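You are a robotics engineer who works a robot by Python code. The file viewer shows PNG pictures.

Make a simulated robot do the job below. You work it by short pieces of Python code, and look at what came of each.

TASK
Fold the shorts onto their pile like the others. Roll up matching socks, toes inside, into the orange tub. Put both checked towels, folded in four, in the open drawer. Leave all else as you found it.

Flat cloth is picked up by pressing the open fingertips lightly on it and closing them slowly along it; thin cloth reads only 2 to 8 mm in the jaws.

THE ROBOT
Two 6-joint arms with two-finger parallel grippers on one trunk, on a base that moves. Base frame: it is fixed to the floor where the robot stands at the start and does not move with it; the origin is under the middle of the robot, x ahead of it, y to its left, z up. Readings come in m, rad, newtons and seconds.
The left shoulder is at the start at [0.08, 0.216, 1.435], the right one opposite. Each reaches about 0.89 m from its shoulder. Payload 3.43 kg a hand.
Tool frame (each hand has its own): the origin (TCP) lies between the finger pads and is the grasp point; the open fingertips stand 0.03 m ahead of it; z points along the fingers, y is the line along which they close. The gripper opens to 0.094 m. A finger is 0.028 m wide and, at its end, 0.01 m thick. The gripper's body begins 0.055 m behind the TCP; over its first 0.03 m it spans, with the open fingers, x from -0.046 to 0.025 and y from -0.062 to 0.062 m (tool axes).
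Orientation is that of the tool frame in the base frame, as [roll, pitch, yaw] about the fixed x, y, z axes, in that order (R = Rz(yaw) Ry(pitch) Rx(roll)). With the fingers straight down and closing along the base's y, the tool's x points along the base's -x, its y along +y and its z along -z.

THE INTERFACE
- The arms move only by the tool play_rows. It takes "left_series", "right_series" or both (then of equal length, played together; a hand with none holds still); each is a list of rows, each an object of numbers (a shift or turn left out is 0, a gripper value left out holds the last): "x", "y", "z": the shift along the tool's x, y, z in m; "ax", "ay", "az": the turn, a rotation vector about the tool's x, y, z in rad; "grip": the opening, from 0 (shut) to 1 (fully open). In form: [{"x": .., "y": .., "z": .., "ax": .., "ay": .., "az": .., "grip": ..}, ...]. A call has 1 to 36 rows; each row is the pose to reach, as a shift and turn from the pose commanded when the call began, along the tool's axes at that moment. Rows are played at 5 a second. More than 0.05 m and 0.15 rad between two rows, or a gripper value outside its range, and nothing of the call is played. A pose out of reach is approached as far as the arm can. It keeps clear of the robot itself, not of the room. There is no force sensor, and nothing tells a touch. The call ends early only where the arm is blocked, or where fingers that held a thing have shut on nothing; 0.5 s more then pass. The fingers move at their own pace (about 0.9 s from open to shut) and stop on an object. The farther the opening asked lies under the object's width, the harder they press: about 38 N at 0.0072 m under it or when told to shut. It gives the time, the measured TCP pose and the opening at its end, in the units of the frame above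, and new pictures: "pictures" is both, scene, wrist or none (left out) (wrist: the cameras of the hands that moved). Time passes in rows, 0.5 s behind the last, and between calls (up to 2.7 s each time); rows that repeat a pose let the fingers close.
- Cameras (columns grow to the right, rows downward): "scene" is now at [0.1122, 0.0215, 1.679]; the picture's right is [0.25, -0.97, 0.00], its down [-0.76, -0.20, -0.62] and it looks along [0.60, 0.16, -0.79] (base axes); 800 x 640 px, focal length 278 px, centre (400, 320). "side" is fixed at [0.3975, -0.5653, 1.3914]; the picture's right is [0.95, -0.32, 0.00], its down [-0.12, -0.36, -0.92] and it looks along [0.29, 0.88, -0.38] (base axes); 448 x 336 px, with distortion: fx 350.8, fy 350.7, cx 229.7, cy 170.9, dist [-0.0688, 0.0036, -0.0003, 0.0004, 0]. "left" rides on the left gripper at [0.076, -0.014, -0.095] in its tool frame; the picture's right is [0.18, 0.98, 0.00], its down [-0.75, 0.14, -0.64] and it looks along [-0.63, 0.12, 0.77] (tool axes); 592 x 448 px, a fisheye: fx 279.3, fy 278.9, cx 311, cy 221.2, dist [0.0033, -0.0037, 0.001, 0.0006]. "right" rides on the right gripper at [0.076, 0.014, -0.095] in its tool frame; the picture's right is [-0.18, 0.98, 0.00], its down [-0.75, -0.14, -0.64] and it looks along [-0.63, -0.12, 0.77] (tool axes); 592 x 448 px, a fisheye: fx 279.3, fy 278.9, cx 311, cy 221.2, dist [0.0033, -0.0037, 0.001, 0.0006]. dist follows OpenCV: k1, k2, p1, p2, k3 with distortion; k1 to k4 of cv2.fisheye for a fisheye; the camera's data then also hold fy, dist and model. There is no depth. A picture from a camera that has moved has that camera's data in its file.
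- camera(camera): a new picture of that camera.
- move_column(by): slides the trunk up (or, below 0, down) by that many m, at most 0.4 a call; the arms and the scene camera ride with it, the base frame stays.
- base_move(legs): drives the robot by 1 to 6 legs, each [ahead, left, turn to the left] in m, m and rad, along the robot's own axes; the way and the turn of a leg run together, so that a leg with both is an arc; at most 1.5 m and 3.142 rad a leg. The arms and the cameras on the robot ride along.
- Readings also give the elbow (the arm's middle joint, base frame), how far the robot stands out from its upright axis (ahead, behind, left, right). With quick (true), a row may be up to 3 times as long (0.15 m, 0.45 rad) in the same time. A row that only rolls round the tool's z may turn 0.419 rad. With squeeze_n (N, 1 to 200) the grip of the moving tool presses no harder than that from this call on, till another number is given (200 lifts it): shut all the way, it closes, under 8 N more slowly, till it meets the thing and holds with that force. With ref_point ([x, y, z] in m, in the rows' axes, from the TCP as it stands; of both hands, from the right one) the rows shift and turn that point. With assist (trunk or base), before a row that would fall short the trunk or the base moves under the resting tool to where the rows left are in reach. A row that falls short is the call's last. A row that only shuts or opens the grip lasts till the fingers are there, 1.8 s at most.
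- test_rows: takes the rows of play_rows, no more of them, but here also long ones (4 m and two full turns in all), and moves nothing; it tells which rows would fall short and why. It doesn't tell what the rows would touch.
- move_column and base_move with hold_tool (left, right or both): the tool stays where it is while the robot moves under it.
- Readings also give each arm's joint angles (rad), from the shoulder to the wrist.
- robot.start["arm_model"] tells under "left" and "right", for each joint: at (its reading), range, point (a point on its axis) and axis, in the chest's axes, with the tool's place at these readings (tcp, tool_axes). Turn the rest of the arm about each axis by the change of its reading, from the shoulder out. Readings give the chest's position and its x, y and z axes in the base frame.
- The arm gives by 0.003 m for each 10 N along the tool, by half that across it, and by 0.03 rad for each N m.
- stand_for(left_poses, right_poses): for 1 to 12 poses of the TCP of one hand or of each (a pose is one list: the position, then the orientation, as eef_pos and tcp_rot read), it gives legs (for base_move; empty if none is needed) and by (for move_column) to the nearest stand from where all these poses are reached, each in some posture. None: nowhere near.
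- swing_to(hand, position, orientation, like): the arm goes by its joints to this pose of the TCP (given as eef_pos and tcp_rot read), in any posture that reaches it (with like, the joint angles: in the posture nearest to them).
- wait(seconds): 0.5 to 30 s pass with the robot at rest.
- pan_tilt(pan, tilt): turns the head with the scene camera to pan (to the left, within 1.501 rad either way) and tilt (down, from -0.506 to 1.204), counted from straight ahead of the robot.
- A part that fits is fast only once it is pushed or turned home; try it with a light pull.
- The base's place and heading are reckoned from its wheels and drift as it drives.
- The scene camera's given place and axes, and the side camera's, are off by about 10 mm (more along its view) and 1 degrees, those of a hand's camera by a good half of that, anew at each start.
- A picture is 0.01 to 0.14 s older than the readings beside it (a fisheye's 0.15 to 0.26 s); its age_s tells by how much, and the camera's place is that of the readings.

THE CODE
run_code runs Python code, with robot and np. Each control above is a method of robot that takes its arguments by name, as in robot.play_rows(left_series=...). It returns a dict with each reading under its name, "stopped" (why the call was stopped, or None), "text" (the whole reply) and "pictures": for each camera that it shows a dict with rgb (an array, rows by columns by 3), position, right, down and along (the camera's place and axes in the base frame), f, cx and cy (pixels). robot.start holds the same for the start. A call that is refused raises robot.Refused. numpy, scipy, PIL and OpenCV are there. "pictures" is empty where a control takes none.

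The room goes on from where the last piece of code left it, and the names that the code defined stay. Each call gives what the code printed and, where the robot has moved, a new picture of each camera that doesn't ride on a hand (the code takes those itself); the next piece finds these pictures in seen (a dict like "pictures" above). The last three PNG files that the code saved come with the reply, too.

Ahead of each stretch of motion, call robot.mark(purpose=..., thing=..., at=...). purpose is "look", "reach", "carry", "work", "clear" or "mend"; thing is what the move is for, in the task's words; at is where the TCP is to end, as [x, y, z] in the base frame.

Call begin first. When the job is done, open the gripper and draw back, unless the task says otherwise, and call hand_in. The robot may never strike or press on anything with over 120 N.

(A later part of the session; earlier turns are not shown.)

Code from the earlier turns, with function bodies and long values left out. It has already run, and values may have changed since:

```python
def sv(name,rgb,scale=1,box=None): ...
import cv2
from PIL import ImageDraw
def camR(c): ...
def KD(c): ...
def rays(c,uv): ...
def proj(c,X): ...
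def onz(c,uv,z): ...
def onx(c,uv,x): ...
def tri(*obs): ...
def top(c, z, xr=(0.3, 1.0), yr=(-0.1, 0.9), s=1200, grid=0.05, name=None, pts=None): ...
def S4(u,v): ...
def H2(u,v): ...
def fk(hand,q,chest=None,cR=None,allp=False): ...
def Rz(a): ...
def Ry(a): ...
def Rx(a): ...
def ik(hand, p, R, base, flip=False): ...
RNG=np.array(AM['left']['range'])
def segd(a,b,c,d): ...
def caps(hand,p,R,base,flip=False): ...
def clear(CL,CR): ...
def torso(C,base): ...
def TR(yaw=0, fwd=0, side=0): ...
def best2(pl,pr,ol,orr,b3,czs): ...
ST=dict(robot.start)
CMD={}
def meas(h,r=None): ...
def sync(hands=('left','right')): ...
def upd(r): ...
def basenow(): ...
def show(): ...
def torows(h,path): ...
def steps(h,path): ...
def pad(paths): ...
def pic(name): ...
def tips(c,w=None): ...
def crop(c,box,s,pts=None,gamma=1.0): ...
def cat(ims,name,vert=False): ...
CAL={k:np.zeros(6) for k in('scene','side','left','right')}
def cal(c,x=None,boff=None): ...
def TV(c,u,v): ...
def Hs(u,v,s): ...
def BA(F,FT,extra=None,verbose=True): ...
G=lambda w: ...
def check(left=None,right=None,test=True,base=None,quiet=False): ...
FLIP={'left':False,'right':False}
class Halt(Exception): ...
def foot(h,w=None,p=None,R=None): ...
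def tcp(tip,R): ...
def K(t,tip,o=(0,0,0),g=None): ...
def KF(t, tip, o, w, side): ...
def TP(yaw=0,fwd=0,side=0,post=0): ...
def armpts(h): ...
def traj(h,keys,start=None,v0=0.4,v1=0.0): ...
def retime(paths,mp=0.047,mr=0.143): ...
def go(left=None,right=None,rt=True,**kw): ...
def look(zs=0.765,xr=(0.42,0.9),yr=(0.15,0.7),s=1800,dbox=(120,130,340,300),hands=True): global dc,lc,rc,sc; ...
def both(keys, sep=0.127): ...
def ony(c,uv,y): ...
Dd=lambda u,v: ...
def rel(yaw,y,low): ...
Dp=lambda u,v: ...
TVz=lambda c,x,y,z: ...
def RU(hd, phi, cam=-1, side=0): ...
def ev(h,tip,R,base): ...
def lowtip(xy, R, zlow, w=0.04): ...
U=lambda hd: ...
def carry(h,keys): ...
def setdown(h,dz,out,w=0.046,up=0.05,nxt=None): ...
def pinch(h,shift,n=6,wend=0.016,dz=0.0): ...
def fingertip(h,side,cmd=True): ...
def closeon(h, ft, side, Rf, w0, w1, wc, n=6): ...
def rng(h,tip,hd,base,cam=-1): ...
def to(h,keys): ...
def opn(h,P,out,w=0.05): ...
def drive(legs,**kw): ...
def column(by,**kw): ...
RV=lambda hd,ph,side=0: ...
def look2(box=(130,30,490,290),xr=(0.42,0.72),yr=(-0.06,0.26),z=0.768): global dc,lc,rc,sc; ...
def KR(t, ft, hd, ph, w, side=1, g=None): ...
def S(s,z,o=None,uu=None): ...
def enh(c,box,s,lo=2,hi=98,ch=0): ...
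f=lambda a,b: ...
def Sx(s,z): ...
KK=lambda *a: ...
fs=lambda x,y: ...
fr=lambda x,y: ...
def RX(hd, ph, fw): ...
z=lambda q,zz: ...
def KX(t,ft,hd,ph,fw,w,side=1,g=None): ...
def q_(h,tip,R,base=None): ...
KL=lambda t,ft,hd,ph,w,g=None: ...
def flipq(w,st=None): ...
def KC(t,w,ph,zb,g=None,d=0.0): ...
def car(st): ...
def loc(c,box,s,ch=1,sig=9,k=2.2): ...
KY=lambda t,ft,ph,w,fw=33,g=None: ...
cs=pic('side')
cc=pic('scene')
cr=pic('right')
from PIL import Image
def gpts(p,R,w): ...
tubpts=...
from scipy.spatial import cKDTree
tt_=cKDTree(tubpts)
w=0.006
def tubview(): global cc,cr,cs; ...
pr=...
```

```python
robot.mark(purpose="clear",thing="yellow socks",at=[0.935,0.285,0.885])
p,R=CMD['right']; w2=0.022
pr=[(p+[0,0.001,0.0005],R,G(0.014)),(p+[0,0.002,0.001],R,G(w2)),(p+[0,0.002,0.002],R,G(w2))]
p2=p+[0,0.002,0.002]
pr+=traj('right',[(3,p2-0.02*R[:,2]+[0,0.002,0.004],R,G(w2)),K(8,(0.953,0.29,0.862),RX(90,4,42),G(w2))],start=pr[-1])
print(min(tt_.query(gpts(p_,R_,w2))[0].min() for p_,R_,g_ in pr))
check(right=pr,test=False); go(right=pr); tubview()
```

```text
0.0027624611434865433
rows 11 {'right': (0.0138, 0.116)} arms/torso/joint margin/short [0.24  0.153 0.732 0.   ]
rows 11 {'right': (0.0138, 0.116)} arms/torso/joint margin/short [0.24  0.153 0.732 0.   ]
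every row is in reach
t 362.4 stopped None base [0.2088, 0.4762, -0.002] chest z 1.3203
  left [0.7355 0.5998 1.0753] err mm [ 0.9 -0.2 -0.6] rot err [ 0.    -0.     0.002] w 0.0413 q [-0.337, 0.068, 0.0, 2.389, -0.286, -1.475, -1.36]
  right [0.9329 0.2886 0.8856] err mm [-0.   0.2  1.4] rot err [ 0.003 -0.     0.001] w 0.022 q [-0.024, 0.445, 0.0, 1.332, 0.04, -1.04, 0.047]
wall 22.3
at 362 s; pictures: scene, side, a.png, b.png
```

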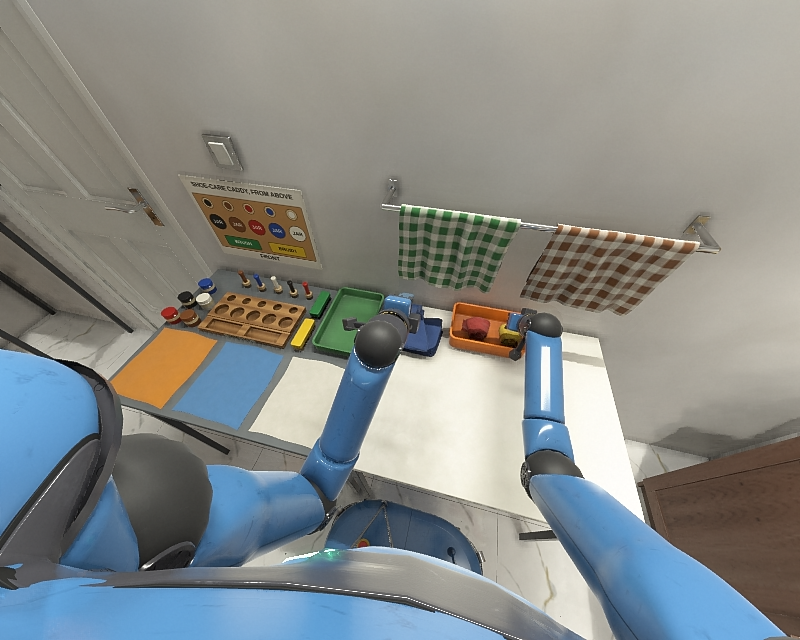

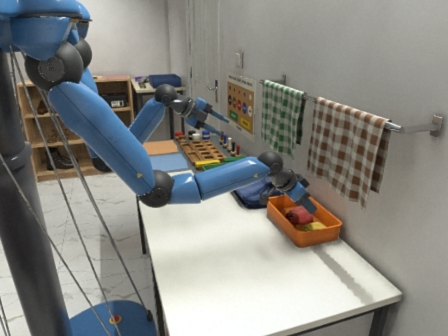

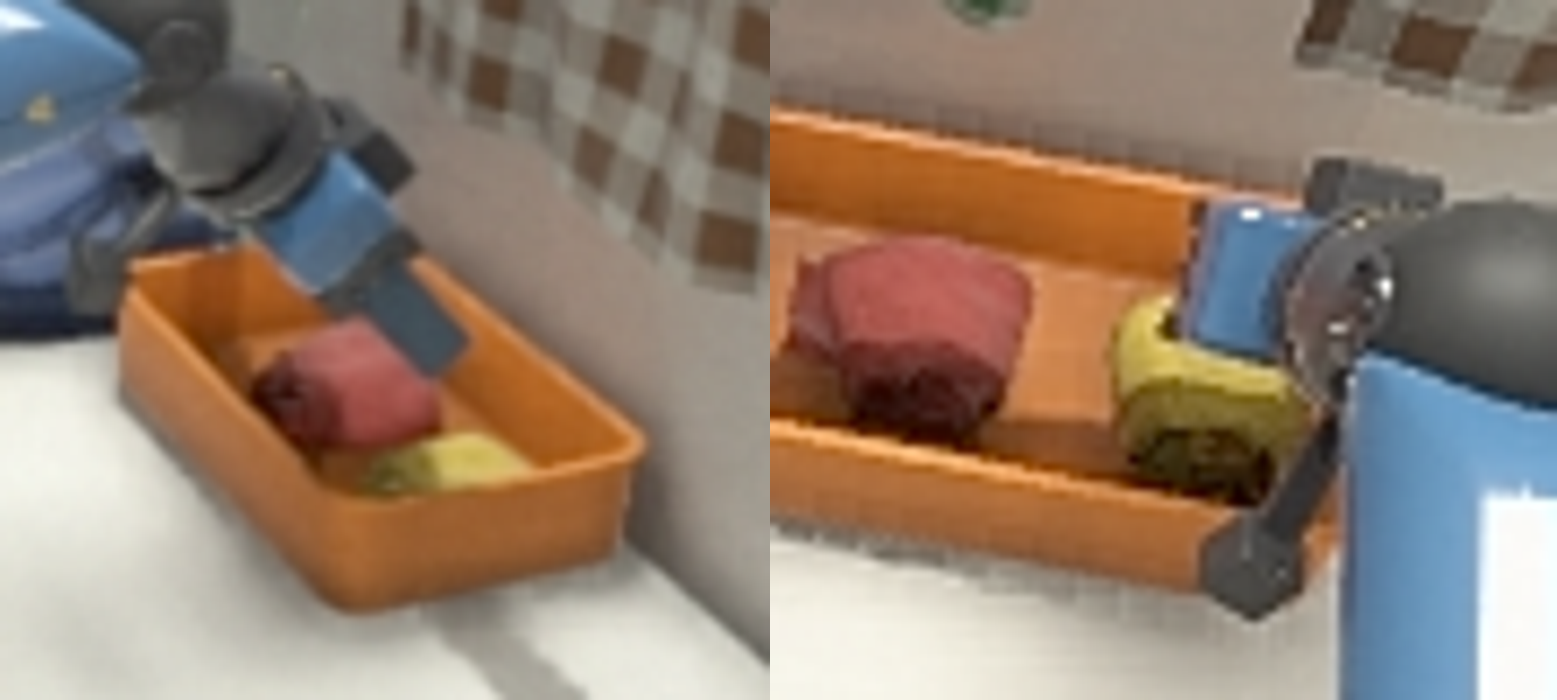

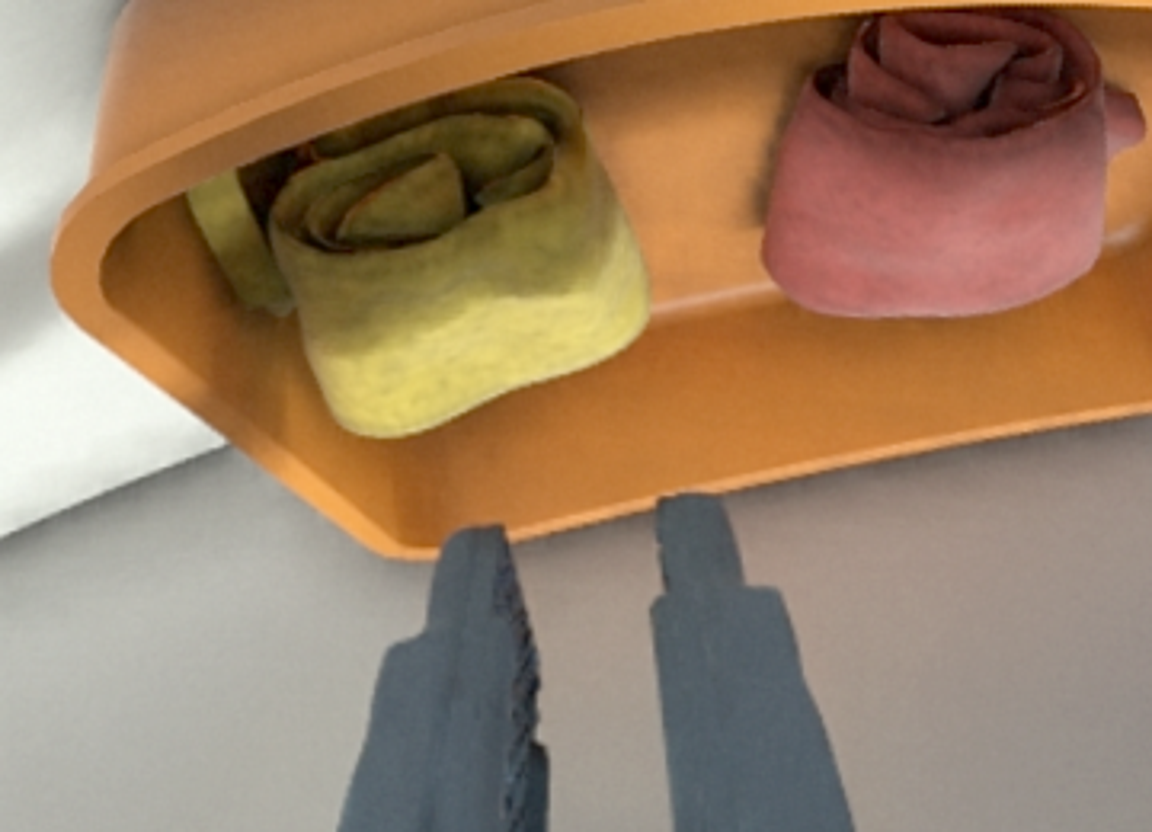

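```python
ims=[pic('right')['rgb'].astype(float) for i in range(6)]
av=dict(cr); av['rgb']=np.mean(ims,0).astype(np.uint8)
cat([crop(av,(180,10,340,110),7,None,0.55),loc(av,(180,10,340,110),7)],'a.png',vert=True)
ims=[pic('scene')['rgb'].astype(float) for i in range(6)]
av2=dict(cc); av2['rgb']=np.mean(ims,0).astype(np.uint8)
crop(av2,(455,305,535,355),16,None,0.55).save('b.png')
```

```text
at 362 s; pictures: a.png, b.png
```

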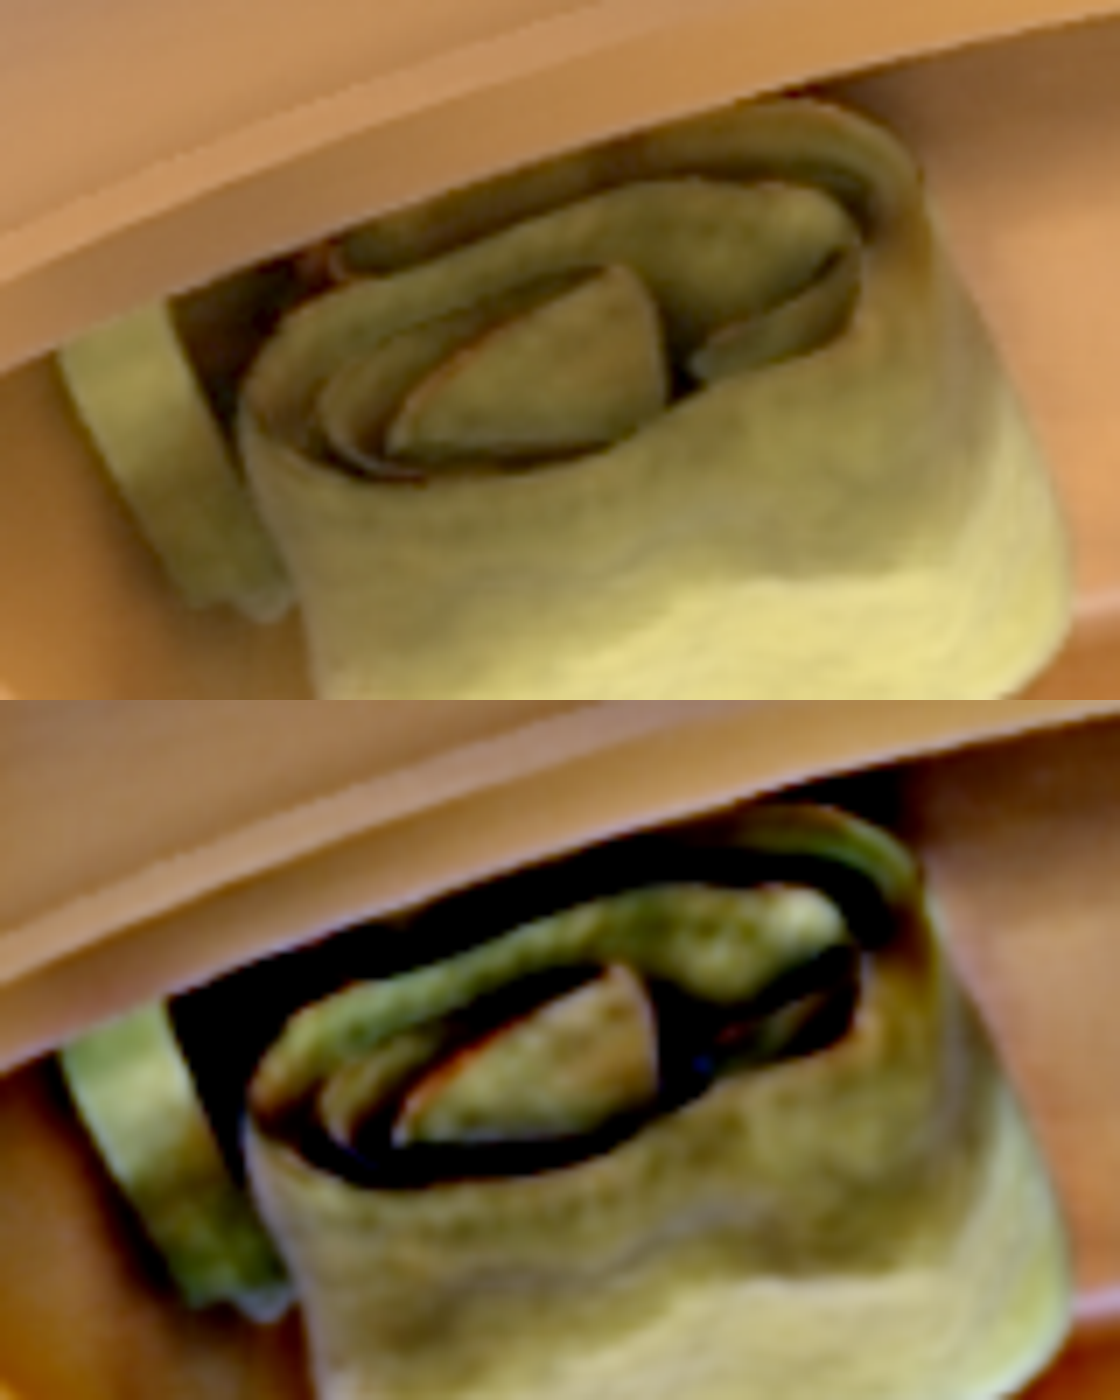

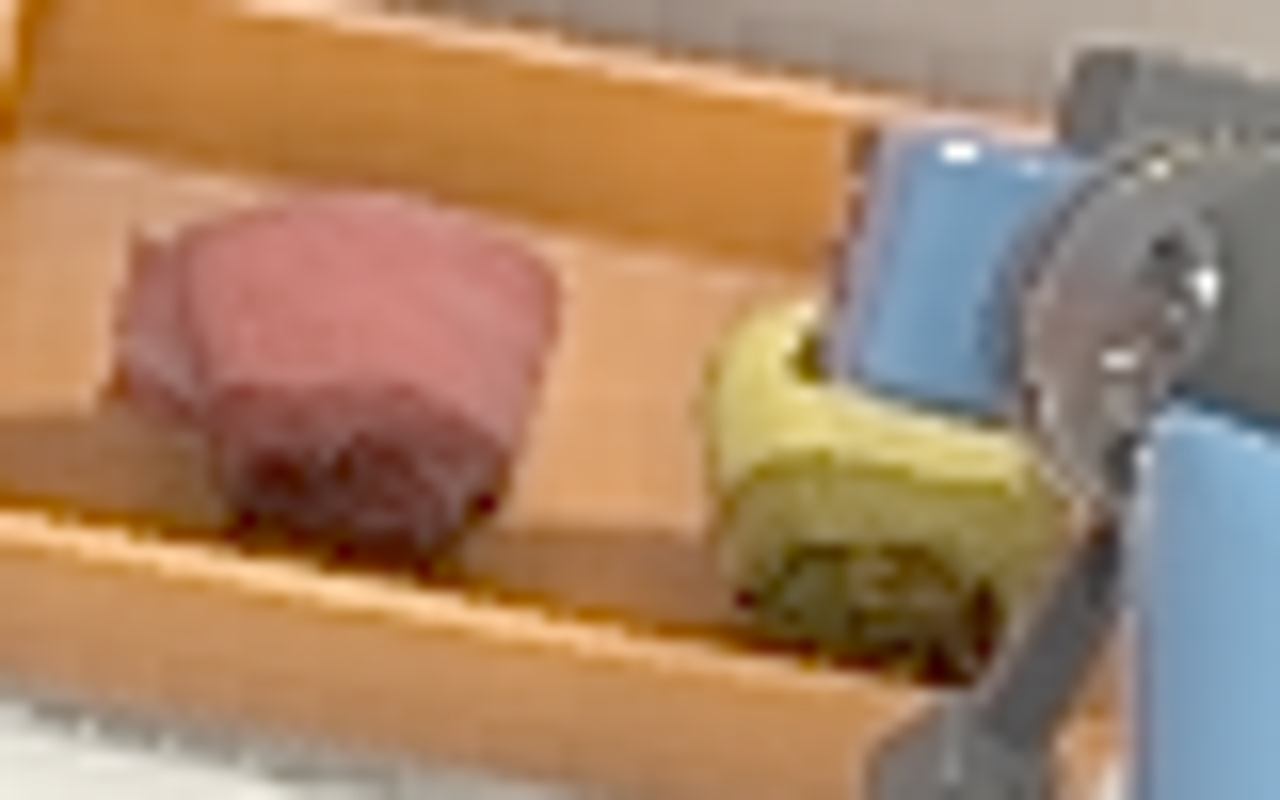

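```python
def avg(name,n=4):
    cs_=[pic(name) for i in range(n)]; o=dict(cs_[-1]); o['rgb']=np.mean([np.asarray(k['rgb']).astype(float) for k in cs_],0).round().astype(np.uint8); return o
cl=avg('left'); cc=avg('scene'); cs=avg('side')
crop(cl,(0,0,592,448),2,None,0.8).save('a.png')
crop(cc,(370,170,730,330),4.4,None,0.8).save('b.png')
crop(cs,(250,65,448,215),7,None,0.8).save('c.png')
```

```text
at 362 s; pictures: a.png, b.png, c.png
```

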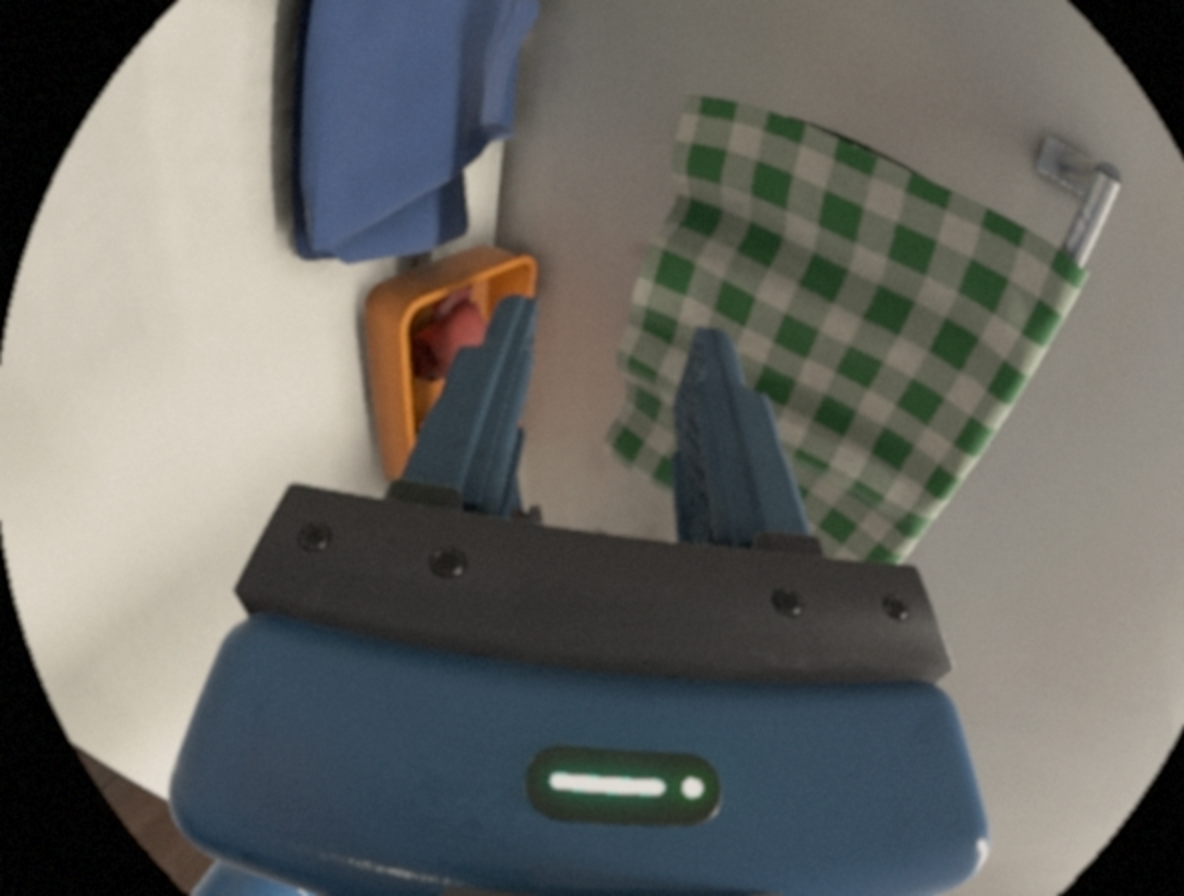

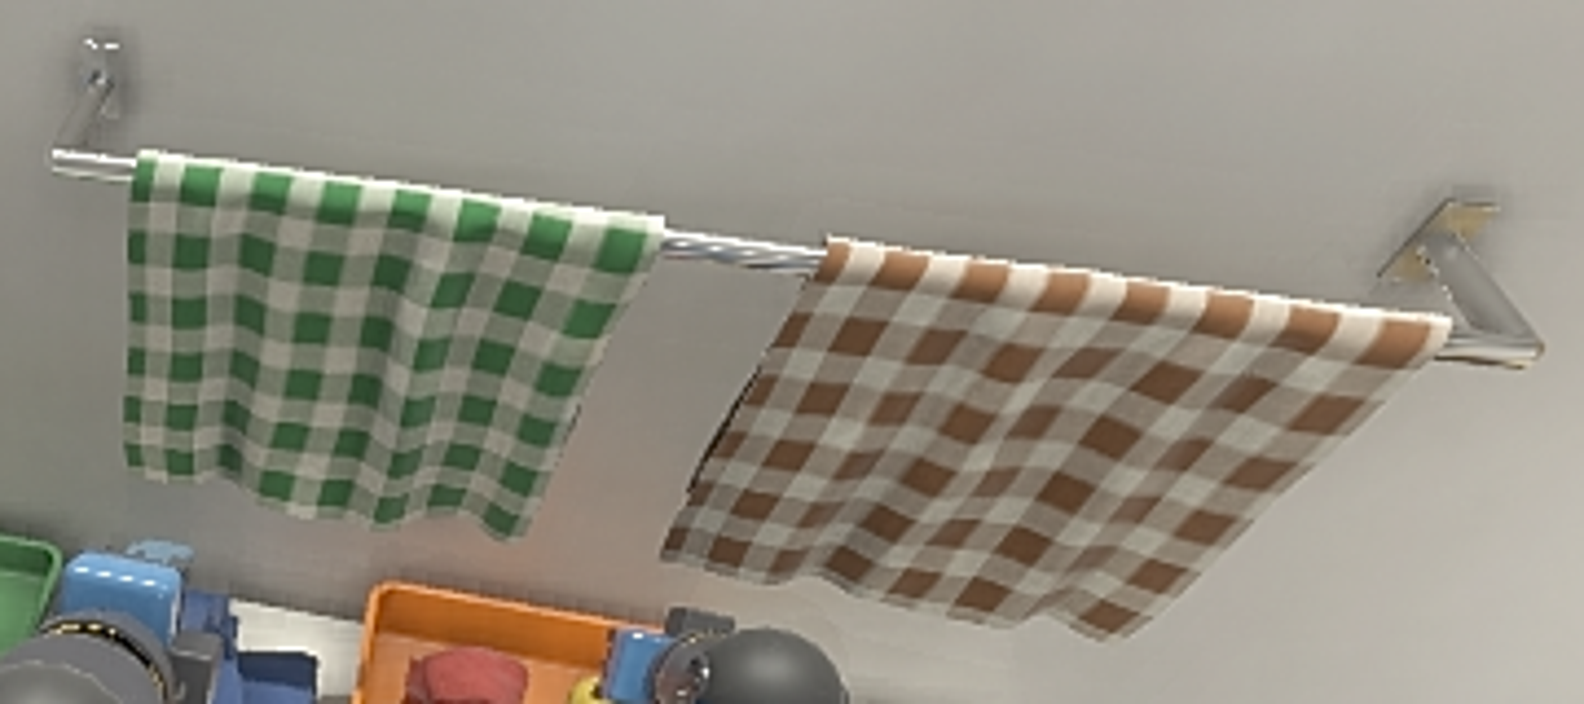

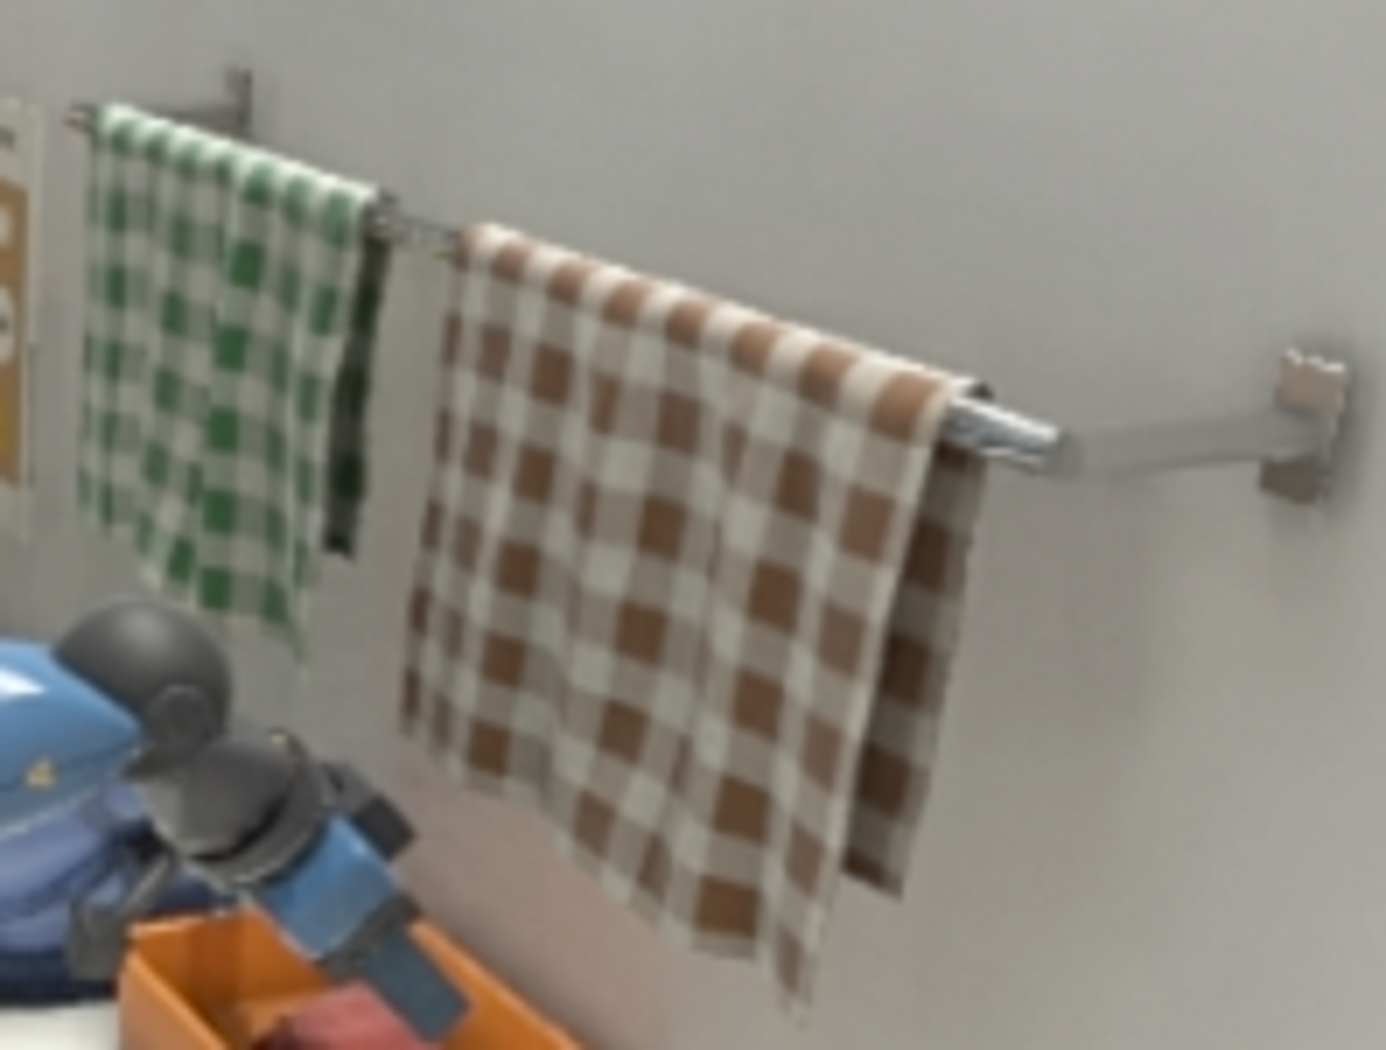

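```python
C_,S_,L_=cal(cc),cal(cs),cal(cl)
uc=lambda u,v:(C_,(370+u/4.4-.5,170+v/4.4-.5)); us=lambda u,v:(S_,(250+u/7-.5,65+v/7-.5)); ul=lambda u,v:(L_,(u/2-.5,v/2-.5))
print('rail L',tri(uc(52,163),us(72,118),ul(1107,175)),tri(uc(52,163),ul(1107,175)))
print('rail R',tri(uc(1535,355),us(1062,452)))
print('g BL',tri(uc(125,465),us(80,500),ul(685,98)),tri(uc(125,465),ul(685,98)))
print('g BR',tri(uc(524,535),us(303,665),ul(606,440)))
print('g TL',tri(uc(135,166),us(100,125),ul(1075,260)))
print('g TR',tri(uc(660,238),us(378,215)))
print('b BL',tri(uc(660,556),us(400,730)),'b BR',tri(uc(1125,640),us(800,1020)))
print('b TL',tri(uc(823,258),us(465,245)),'b TR',tri(uc(1445,343),us(962,415)))
for y_,uv in((0.37,(352,558)),(0.02,(902,897))):
    for dy in(-0.01,0,0.01): print(y_+dy,ony(S_,[us(*uv)[1]],y_+dy).round(4))
print(CAL, FLIP, RNG)
```

```text
rail L (array([0.9419, 0.7088, 1.1963]), [0.0014, 0.0009, 0.0011]) (array([0.9396, 0.7085, 1.1968]), [0.0009, 0.0009])
rail R (array([ 0.9518, -0.0141,  1.2001]), [0.0015, 0.0015])
g BL (array([0.9343, 0.6634, 0.9871]), [0.0026, 0.0045, 0.0062]) (array([0.9371, 0.6636, 0.9825]), [0.0041, 0.0041])
g BR (array([0.9426, 0.4035, 0.9808]), [0.0067, 0.0041, 0.0064])
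g TL (array([0.94  , 0.6618, 1.1997]), [0.002, 0.0015, 0.0009])
g TR (array([0.9476, 0.3824, 1.1992]), [0.0005, 0.0005])
b BL (array([0.9399, 0.313 , 0.9876]), [0.0016, 0.0016]) b BR (array([0.9406, 0.0401, 0.9861]), [0.0028, 0.0028])
b TL (array([0.9436, 0.3043, 1.2019]), [0.0017, 0.0017]) b TR (array([0.9489, 0.0251, 1.2014]), [0.0014, 0.0014])
0.36 [[0.9352 0.36   1.0512]]
0.37 [[0.941  0.37   1.0476]]
0.38 [[0.9469 0.38   1.0439]]
0.01 [[0.9442 0.01   1.044 ]]
0.02 [[0.9539 0.02   1.0379]]
0.03 [[0.9636 0.03   1.0318]]
{'scene': array([ 9.38278320e-05,  1.18680806e-03,  1.37269024e-02,  1.54462696e-02,
        5.54893234e-03, -4.49972008e-03]), 'side': array([-0.00292399,  0.00067579,  0.01154867,  0.0028303 ,  0.00360511,
       -0.00473871]), 'left': array([ 0.00574278,  0.00326985, -0.00576987,  0.00212203, -0.00758292,
       -0.01190956]), 'right': array([-0.00269959, -0.00207414,  0.00357378, -0.01038749, -0.00086733,
       -0.00299766])} {'left': False, 'right': False} [[-1.8675   1.8675 ]
 [-1.15192  2.16421]
 [ 0.       0.     ]
 [ 0.03491  2.56563]
 [-2.86234  2.86234]
 [-2.00713  2.00713]
 [-3.00197  3.00197]]
at 362 s; pictures: none, as the robot has not moved
```

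```python
def rail(y): return np.array([0.9405+(0.709-y)*0.0135,y,1.197+(0.709-y)*0.004])
print(basenow())
for f_ in(60,80,100,110,120,130):
    print(f_,q_('left',rail(0.622),TP(-90,f_)),q_('right',rail(0.422),TP(90,f_)))
def pair(c_,f_,hd,sep):
    off=Rz(np.radians(hd))@np.array([0,sep/2,0]); c_=np.array(c_,float)
    return {'left':(c_+off,TP(-90,f_,0,hd)),'right':(c_-off,TP(90,f_,0,hd))}
def qq(c_,f_,hd,sep,base=None):
    base=base or basenow(); P_=pair(c_,f_,hd,sep); C={}
    out=[]
    for h in P_:
        C[h],q,sh,mar=caps(h,tcp(*P_[h]),P_[h][1],base,FLIP[h]); out.append((np.round(q[[0,1,3,4,5,6]],2).tolist(),round(float(sh),3),round(float(mar),2),round(float(torso(C[h],base)),3),'elb',C[h][0][1].round(2).tolist()))
    print(c_,f_,hd,'clear',round(float(clear(C['left'],C['right'])),3)); [print('    ',o) for o in out]
for a in [((0.76,0.52,1.22),85,0,0.2),((0.74,0.5,1.1),65,20,0.2),((0.74,0.5,0.97),45,45,0.2),((0.6,0.33,0.77),45,45,0.2),((0.6,0.33,0.77),30,45,0.2),((0.68,0.4,0.76),0,-45,0.14),((0.68,0.4,0.95),20,-45,0.14),((0.56,0.4,0.77),45,0,0.2),((0.68,0.4,0.76),0,-90,0.14),((0.68,0.4,0.76),0,90,0.14)]: qq(*a)
```

```text
(0.2075, 0.4793, -0.002, 1.3203)
60 (array([-0.16,  0.69,  0.  ,  1.9 , -0.14, -1.55, -1.49]), 0.0, 0.46, 0.194) (array([-0.34,  0.73,  0.  ,  1.8 , -0.29, -1.52, -1.38]), 0.0, 0.49, 0.179)
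80 (array([-0.17,  0.48,  0.  ,  1.98, -0.19, -1.07, -1.45]), 0.0, 0.59, 0.144) (array([-0.36,  0.53,  0.  ,  1.88, -0.4 , -1.06, -1.3 ]), 0.0, 0.68, 0.132)
100 (array([-0.17,  0.34,  0.  ,  1.89, -0.35, -0.51, -1.29]), 0.0, 0.67, 0.11) (array([-0.36,  0.4 ,  0.  ,  1.8 , -0.71, -0.55, -1.  ]), 0.0, 0.77, 0.103)
110 (array([-0.16,  0.31,  0.  ,  1.79, -0.72, -0.24, -0.92]), 0.0, 0.77, 0.105) (array([-0.35,  0.38,  0.  ,  1.69, -1.2 , -0.35, -0.51]), 0.0, 0.87, 0.099)
120 (array([-0.16,  0.32,  0.  ,  1.65, -2.3 , -0.19,  0.66]), 0.0, 0.56, 0.108) (array([-0.34,  0.39,  0.  ,  1.55, -2.1 , -0.34,  0.38]), 0.0, 0.76, 0.103)
130 (array([-0.15,  0.36,  0.  ,  1.48, -2.87, -0.44,  1.22]), 0.0, -0.0, 0.119) (array([-0.32,  0.43,  0.  ,  1.38, -2.65, -0.54,  0.93]), 0.0, 0.21, 0.115)
(0.76, 0.52, 1.22) 85 0 clear 0.09
     ([-0.3, 0.13, 2.58, -0.32, -1.25, -1.44], 0.0, -0.02, 0.054, 'elb', [0.37, 0.67, 0.97])
     ([-0.58, 0.2, 2.47, -0.61, -1.27, -1.31], 0.0, 0.1, 0.041, 'elb', [0.38, 0.32, 0.97])
(0.74, 0.5, 1.1) 65 20 clear 0.089
     ([-0.67, 0.07, 2.45, -0.89, -1.64, -1.05], 0.0, 0.12, 0.022, 'elb', [0.34, 0.65, 0.96])
     ([-0.24, 0.11, 2.4, 0.1, -1.38, -1.64], 0.0, 0.17, 0.055, 'elb', [0.36, 0.28, 0.96])
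(0.74, 0.5, 0.97) 45 45 clear 0.058
     ([-0.74, 0.14, 2.11, -0.89, -2.0, -0.54], 0.0, 0.01, 0.02, 'elb', [0.35, 0.64, 0.97])
     ([-0.12, 0.26, 1.93, 0.45, -1.53, -2.1], 0.0, 0.47, 0.097, 'elb', [0.42, 0.28, 0.98])
(0.6, 0.33, 0.77) 45 45 clear -0.039
     ([-1.28, 0.21, 1.36, -0.72, -1.91, 0.36], 0.0, 0.1, -0.038, 'elb', [0.32, 0.59, 0.97])
     ([0.43, -0.17, 1.79, 0.74, -1.36, -2.85], 0.0, 0.15, 0.008, 'elb', [0.26, 0.27, 0.96])
(0.6, 0.33, 0.77) 30 45 clear -0.013
     ([-1.17, 0.15, 1.56, -0.51, -1.88, 0.27], 0.0, 0.13, -0.024, 'elb', [0.32, 0.61, 0.97])
     ([0.28, -0.12, 1.86, 0.46, -1.48, -2.62], 0.0, 0.38, 0.023, 'elb', [0.28, 0.27, 0.96])
(0.68, 0.4, 0.76) 0 -45 clear 0.025
     ([-0.5, 0.43, 1.22, 0.0, -1.65, -1.85], 0.0, 0.36, 0.091, 'elb', [0.45, 0.6, 1.01])
     ([-0.25, -0.0, 1.8, -0.0, -1.8, -0.54], 0.0, 0.21, 0.037, 'elb', [0.32, 0.27, 0.96])
(0.68, 0.4, 0.95) 20 -45 clear 0.025
     ([-0.45, 0.36, 1.91, 0.12, -1.94, -1.84], 0.0, 0.07, 0.082, 'elb', [0.43, 0.62, 0.99])
     ([-0.47, 0.11, 2.28, -0.42, -2.23, -0.61], 0.0, -0.22, 0.039, 'elb', [0.35, 0.3, 0.96])
(0.56, 0.4, 0.77) 45 0 clear 0.09
     ([-1.07, -0.37, 1.95, -0.72, -1.23, -0.38], 0.0, 0.61, -0.011, 'elb', [0.24, 0.78, 0.97])
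     ([-0.33, -0.67, 2.11, -0.36, -0.71, -1.06], 0.0, 0.45, 0.026, 'elb', [0.1, 0.2, 1.01])
(0.68, 0.4, 0.76) 0 -90 clear -0.033
     ([-0.57, 0.59, 0.96, 0.0, -1.55, -2.57], 0.0, 0.43, 0.114, 'elb', [0.48, 0.57, 1.04])
     ([-0.4, -0.01, 1.81, -0.0, -1.8, 0.4], 0.0, 0.2, 0.031, 'elb', [0.32, 0.28, 0.96])
(0.68, 0.4, 0.76) 0 90 clear -0.07
     ([-0.74, 0.23, 1.52, 0.0, -1.75, 0.74], 0.0, 0.26, 0.027, 'elb', [0.37, 0.62, 0.98])
     ([-0.29, 0.36, 1.32, -0.0, -1.69, -2.86], 0.0, 0.15, 0.103, 'elb', [0.44, 0.31, 0.99])
at 362 s; pictures: none, as the robot has not moved
```

```python
def ev(c_,f_,hd,sep,base,side=0):
    off=Rz(np.radians(hd))@np.array([0,sep/2,0]); c_=np.array(c_,float); C={}; m=9; t_=9; s_=0; ez=9
    for h,sg in(('left',1),('right',-1)):
        R=TP(-90*sg,f_,-side*sg,hd)
        C[h],q,sh,mar=caps(h,tcp(c_+sg*off,R),R,base,False); m=min(m,mar); t_=min(t_,torso(C[h],base)); s_=max(s_,sh); ez=min(ez,C[h][0][1][2])
    return np.array([clear(C['left'],C['right']),m,t_,s_,ez])
for cz in(1.32,1.26,1.22):
  for bx in(0.2075,0.15):
    b=(bx,0.479,0,cz)
    print(cz,bx,[ (f_,q_('left',rail(0.622),TP(-90,f_),b)[0][[4,5]].tolist(),q_('right',rail(0.422),TP(90,f_),b)[0][[4,5]].tolist()) for f_ in(110,120)])
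res=[]
for cz in(1.32,1.26,1.22):
  for bx in(0.2075,0.15,0.1):
    for cx in(0.66,0.69):
      for dy in(-0.08,-0.04,0,0.04):
        for hd in(25,35,45,55):
          for f_ in(30,45):
            b=(bx,0.479,0,cz); ce=np.array([cx,0.479+dy,0.77]); u_=np.array([np.cos(np.radians(hd)),np.sin(np.radians(hd)),0])
            E=np.array([ev(ce-0.09*u_,f_,hd,0.2,b),ev(ce+0.09*u_+[0,0,0.21],f_+15,hd,0.2,b),ev(ce-[0,0,0.01],0,hd-90,0.145,b),ev(ce+[0,0,0.16],30,(hd-90)*0.7,0.145,b)])
            sc_=min((E[:,0].min()-0.0)/0.04,E[:,1].min()/0.2,(E[:,2].min()+0.015)/0.03)-100*E[:,3].max()
            res.append((sc_,cz,bx,cx,dy,hd,f_,E[:,0].round(3).tolist(),E[:,1].round(2).tolist(),E[:,2].round(3).tolist()))
res.sort(key=lambda r:-r[0])
for bx in(0.2075,0.15,0.1):
    for r in [r for r in res if r[2]==bx][:6]: print(round(r[0],2),*r[1:])
```

```text
1.32 0.2075 [(110, [-0.72, -0.24], [-1.2, -0.35]), (120, [-2.3, -0.19], [-2.1, -0.34])]
1.32 0.15 [(110, [-0.96, -0.17], [-1.42, -0.29]), (120, [-2.61, -0.24], [-2.35, -0.37])]
1.26 0.2075 [(110, [-0.43, -0.38], [-0.86, -0.44]), (120, [-1.26, -0.15], [-1.6, -0.29])]
1.26 0.15 [(110, [-0.5, -0.29], [-0.98, -0.35]), (120, [-1.95, -0.13], [-1.95, -0.28])]
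1.22 0.2075 [(110, [-0.34, -0.48], [-0.72, -0.51]), (120, [-0.74, -0.21], [-1.26, -0.3])]
1.22 0.15 [(110, [-0.38, -0.38], [-0.8, -0.41]), (120, [-1.16, -0.13], [-1.59, -0.26])]
0.05 1.32 0.2075 0.69 -0.08 35 30 [0.025, 0.066, 0.021, 0.032] [0.24, 0.1, 0.21, 0.01] [-0.012, 0.025, 0.037, 0.027]
0.05 1.32 0.2075 0.69 -0.04 45 30 [0.013, 0.059, 0.026, 0.034] [0.17, 0.01, 0.21, 0.04] [-0.01, 0.025, 0.039, 0.025]
0.05 1.32 0.2075 0.69 0 45 30 [0.031, 0.066, 0.023, 0.031] [0.18, 0.05, 0.22, 0.01] [-0.004, 0.028, 0.038, 0.022]
-0.01 1.32 0.2075 0.69 0.04 55 45 [-0.0, 0.048, 0.026, 0.032] [0.08, 0.1, 0.24, 0.05] [-0.012, 0.02, 0.042, 0.02]
-0.04 1.32 0.2075 0.69 0.04 45 30 [0.047, 0.073, 0.016, 0.027] [0.21, 0.1, 0.23, -0.01] [0.004, 0.031, 0.038, 0.018]
-0.04 1.32 0.2075 0.69 0.04 45 45 [0.034, 0.067, 0.016, 0.027] [0.19, 0.28, 0.23, -0.01] [-0.013, 0.023, 0.038, 0.018]
0.4 1.32 0.15 0.69 0 45 30 [0.031, 0.062, 0.02, 0.029] [0.26, 0.13, 0.26, 0.08] [0.009, 0.05, 0.066, 0.04]
0.39 1.32 0.15 0.69 -0.04 45 30 [0.015, 0.055, 0.025, 0.032] [0.24, 0.09, 0.25, 0.1] [0.002, 0.048, 0.067, 0.042]
0.37 1.32 0.15 0.69 0 45 45 [0.017, 0.055, 0.02, 0.029] [0.26, 0.3, 0.26, 0.08] [-0.004, 0.03, 0.066, 0.04]
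0.34 1.32 0.15 0.69 0.04 45 30 [0.045, 0.068, 0.014, 0.026] [0.28, 0.16, 0.28, 0.07] [0.014, 0.052, 0.067, 0.039]
0.34 1.32 0.15 0.69 0.04 45 45 [0.033, 0.063, 0.014, 0.026] [0.29, 0.35, 0.28, 0.07] [0.003, 0.032, 0.067, 0.039]
0.33 1.32 0.15 0.69 -0.08 35 30 [0.03, 0.064, 0.019, 0.03] [0.32, 0.19, 0.24, 0.07] [0.001, 0.05, 0.064, 0.044]
0.48 1.32 0.1 0.66 0 45 30 [0.031, 0.06, 0.019, 0.029] [0.28, 0.15, 0.29, 0.11] [0.011, 0.059, 0.079, 0.049]
0.48 1.32 0.1 0.69 0 45 30 [0.031, 0.058, 0.019, 0.028] [0.32, 0.2, 0.33, 0.15] [0.017, 0.075, 0.1, 0.064]
0.47 1.32 0.1 0.69 0 45 45 [0.019, 0.052, 0.019, 0.028] [0.35, 0.37, 0.33, 0.15] [0.006, 0.05, 0.1, 0.064]
0.44 1.32 0.1 0.66 -0.08 35 30 [0.031, 0.063, 0.019, 0.029] [0.34, 0.22, 0.25, 0.09] [0.004, 0.061, 0.076, 0.052]
0.44 1.32 0.1 0.66 0 45 45 [0.017, 0.054, 0.019, 0.029] [0.3, 0.33, 0.29, 0.11] [0.001, 0.037, 0.079, 0.049]
0.4 1.32 0.1 0.66 -0.04 45 30 [0.016, 0.053, 0.024, 0.032] [0.27, 0.12, 0.27, 0.12] [0.006, 0.058, 0.08, 0.051]
at 362 s; pictures: none, as the robot has not moved
```

```python
robot.mark(purpose="reach",thing="green checked towel",at=[0.925,0.622,1.19])
drive([[-0.10,0,0]])
pl=traj('left',[K(6,(0.76,0.612,1.12),TP(-90,72),G(0.045)),K(14,rail(0.622)+[-0.05,0,-0.006],TP(-90,90),G(0.05))])
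pr=traj('right',[K(6,(0.835,0.34,1.0),TP(38,58),G(0.035)),K(14,rail(0.422)+[-0.05,0,-0.006],TP(90,90),G(0.05))])
print(basenow()); check(pl,pr)
for i in range(0,14,2): print(q_('right',pr[i][0]+0.03*pr[i][1][:,2],pr[i][1]), gpts(*pr[i][:2],0.04)[:,0].max().round(3))
```

```text
[] None
t 364.1 stopped None base [0.1045, 0.4784, 0.001] chest z 1.3203
  left [0.6342 0.6002 1.0756] err mm [0. 0. 0.] rot err [0. 0. 0.] w 0.0413 q [-0.337, 0.068, 0.0, 2.389, -0.286, -1.475, -1.36]
  right [0.8317 0.2895 0.8857] err mm [0. 0. 0.] rot err [0. 0. 0.] w 0.022 q [-0.026, 0.445, 0.0, 1.33, 0.042, -1.04, 0.049]
(0.1062, 0.4797, 0.001, 1.3203)
rows 14 {'left': (0.024, 0.052), 'right': (0.0334, 0.176)} arms/torso/joint margin/short [0.09  0.045 0.193 0.   ]
every row is in reach
(array([-0.04,  0.43,  0.  ,  1.39,  0.02, -1.05, -0.01]), 0.0, 0.95, 0.146) 0.86
(array([-0.08,  0.38,  0.  ,  1.55, -0.04, -1.08, -0.2 ]), 0.0, 0.93, 0.13) 0.855
(array([-0.14,  0.36,  0.  ,  1.69, -0.12, -1.1 , -0.41]), 0.0, 0.87, 0.119) 0.851
(array([-0.2 ,  0.38,  0.  ,  1.77, -0.22, -1.09, -0.58]), 0.0, 0.8, 0.117) 0.853
(array([-0.27,  0.43,  0.  ,  1.77, -0.36, -1.  , -0.78]), 0.0, 0.8, 0.121) 0.866
(array([-0.31,  0.49,  0.  ,  1.72, -0.47, -0.85, -0.99]), 0.0, 0.85, 0.131) 0.882
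(array([-0.32,  0.55,  0.  ,  1.67, -0.51, -0.73, -1.14]), 0.0, 0.9, 0.141) 0.893
at 364 s; pictures: scene, side
```

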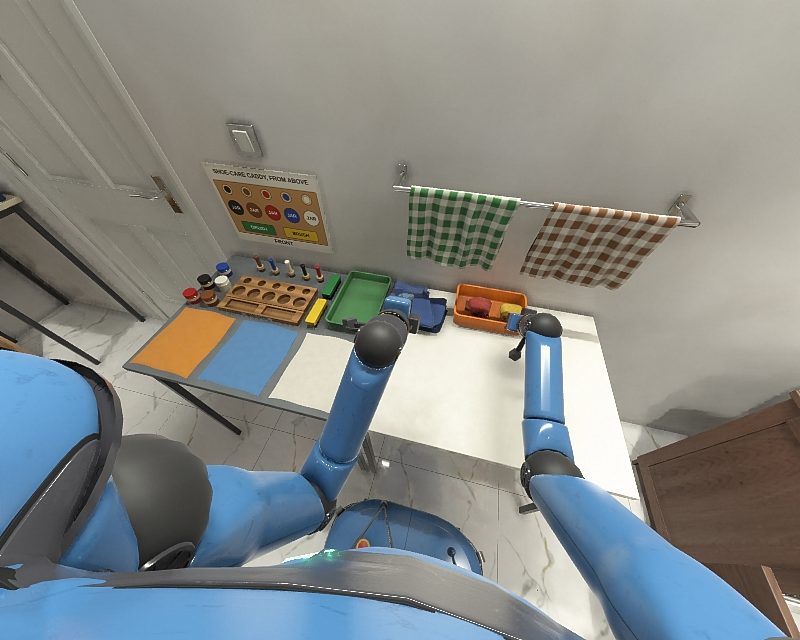

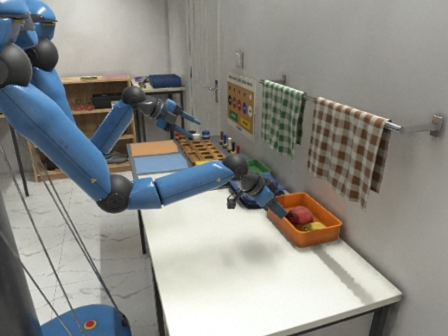

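```python
go(pl,pr)
def railview(yl,yr_):
    global cl,cr,cs,cc
    cl=avg('left',2); cr=avg('right',2); cs=pic('side'); cc=pic('scene')
    ims=[]
    for c_,ys in((cl,np.arange(yl-0.06,yl+0.091,0.01)),(cr,np.arange(yr_-0.13,yr_+0.061,0.01))):
        ims.append(crop(c_,(160,0,460,330),2.6,proj(cal(c_),[rail(y_) for y_ in ys]),0.8))
    cat(ims,'a.png')
railview(0.622,0.422)
```

```text
rows 15 {'left': (0.0209, 0.045), 'right': (0.0275, 0.141)} arms/torso/joint margin/short [0.09  0.045 0.193 0.   ]
every row is in reach
t 368.2 stopped None base [0.1049, 0.4783, 0.001] chest z 1.3203
  left [0.8608 0.622  1.1916] err mm [-0.9  0.   0.3] rot err [-0.003  0.005  0.001] w 0.0503 q [-0.159, 0.499, 0.0, 1.759, -0.243, -0.707, -1.381]
  right [0.8654 0.4219 1.1921] err mm [ 1.  -0.1 -0. ] rot err [ 0.005  0.003 -0.003] w 0.0498 q [-0.321, 0.555, 0.0, 1.66, -0.513, -0.714, -1.162]
wall 3.3
at 368 s; pictures: scene, side, a.png
```

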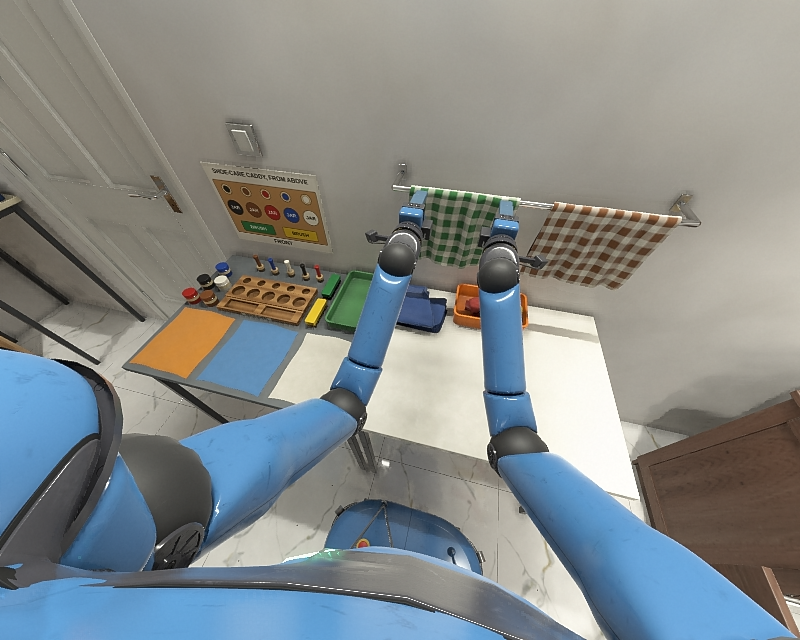

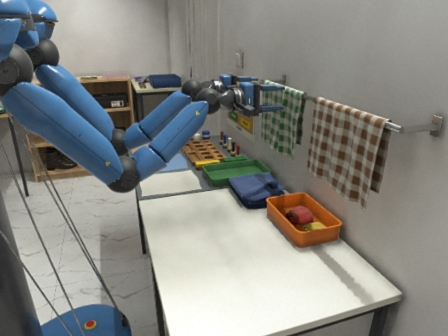

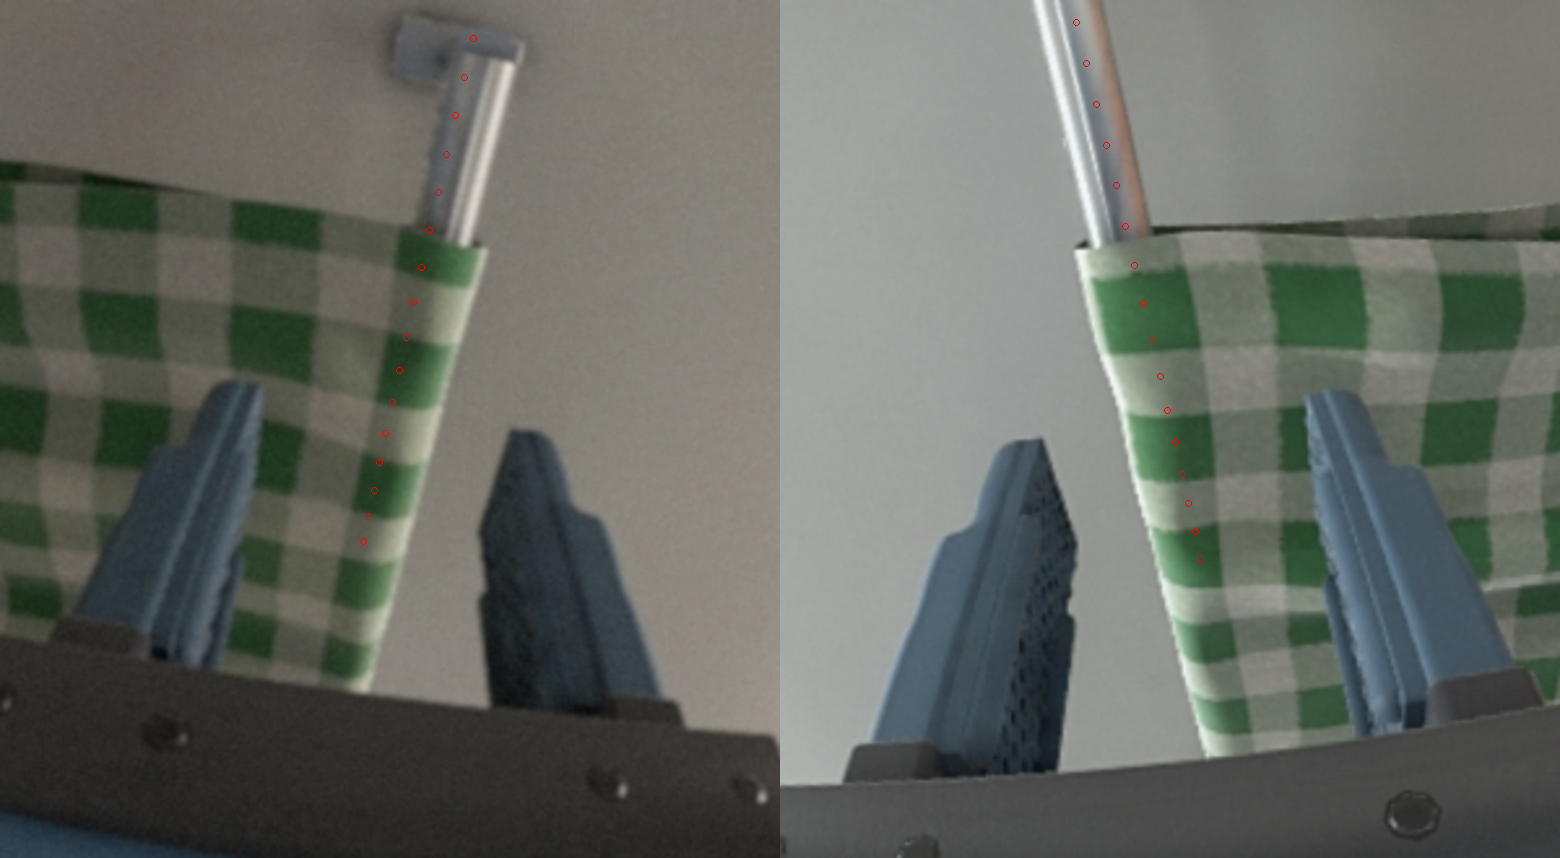

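```python
def front(c_,x_,yr=(0.30,0.74),zr=(0.96,1.24),s=2500):
    W=int((yr[1]-yr[0])*s); H=int((zr[1]-zr[0])*s); u_,v_=np.meshgrid(np.arange(W),np.arange(H))
    X=np.c_[np.full(W*H,x_),(yr[1]-u_/s).ravel(),(zr[1]-v_/s).ravel()]; p_=proj(c_,X).astype(np.float32)
    im=Image.fromarray(cv2.remap(np.asarray(c_['rgb']).astype(np.uint8),p_[:,0].reshape(H,W),p_[:,1].reshape(H,W),cv2.INTER_CUBIC)); d=ImageDraw.Draw(im,'RGBA')
    for y_ in np.arange(np.ceil(yr[0]/0.02)*0.02,yr[1],0.02): d.line([((yr[1]-y_)*s,0),((yr[1]-y_)*s,H)],fill=(0,255,255,60)); d.text(((yr[1]-y_)*s+2,2),'%.2f'%y_,fill=(255,0,255,255))
    for z_ in np.arange(np.ceil(zr[0]/0.02)*0.02,zr[1],0.02): d.line([(0,(zr[1]-z_)*s),(W,(zr[1]-z_)*s)],fill=(0,255,255,60)); d.text((2,(zr[1]-z_)*s-11),'%.2f'%z_,fill=(255,0,255,255))
    return im
cat([front(cal(c_),0.933,zr=(1.12,1.24),s=3400) for c_ in(cl,cr,cc)],'a.png',vert=True)
ims=[]
for h,c_ in(('left',cl),('right',cr)):
    p,R=meas(h); w_=ST[h+'_gripper_width']
    pts=[p+R@np.array([sx*0.011,sy*w_/2,0.03]) for sx in(-1,1) for sy in(-1,1)]
    ims.append(crop(c_,(220,120,420,230),3.9,proj(cal(c_),pts),0.8))
cat(ims,'b.png')
```

```text
at 368 s; pictures: a.png, b.png
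```

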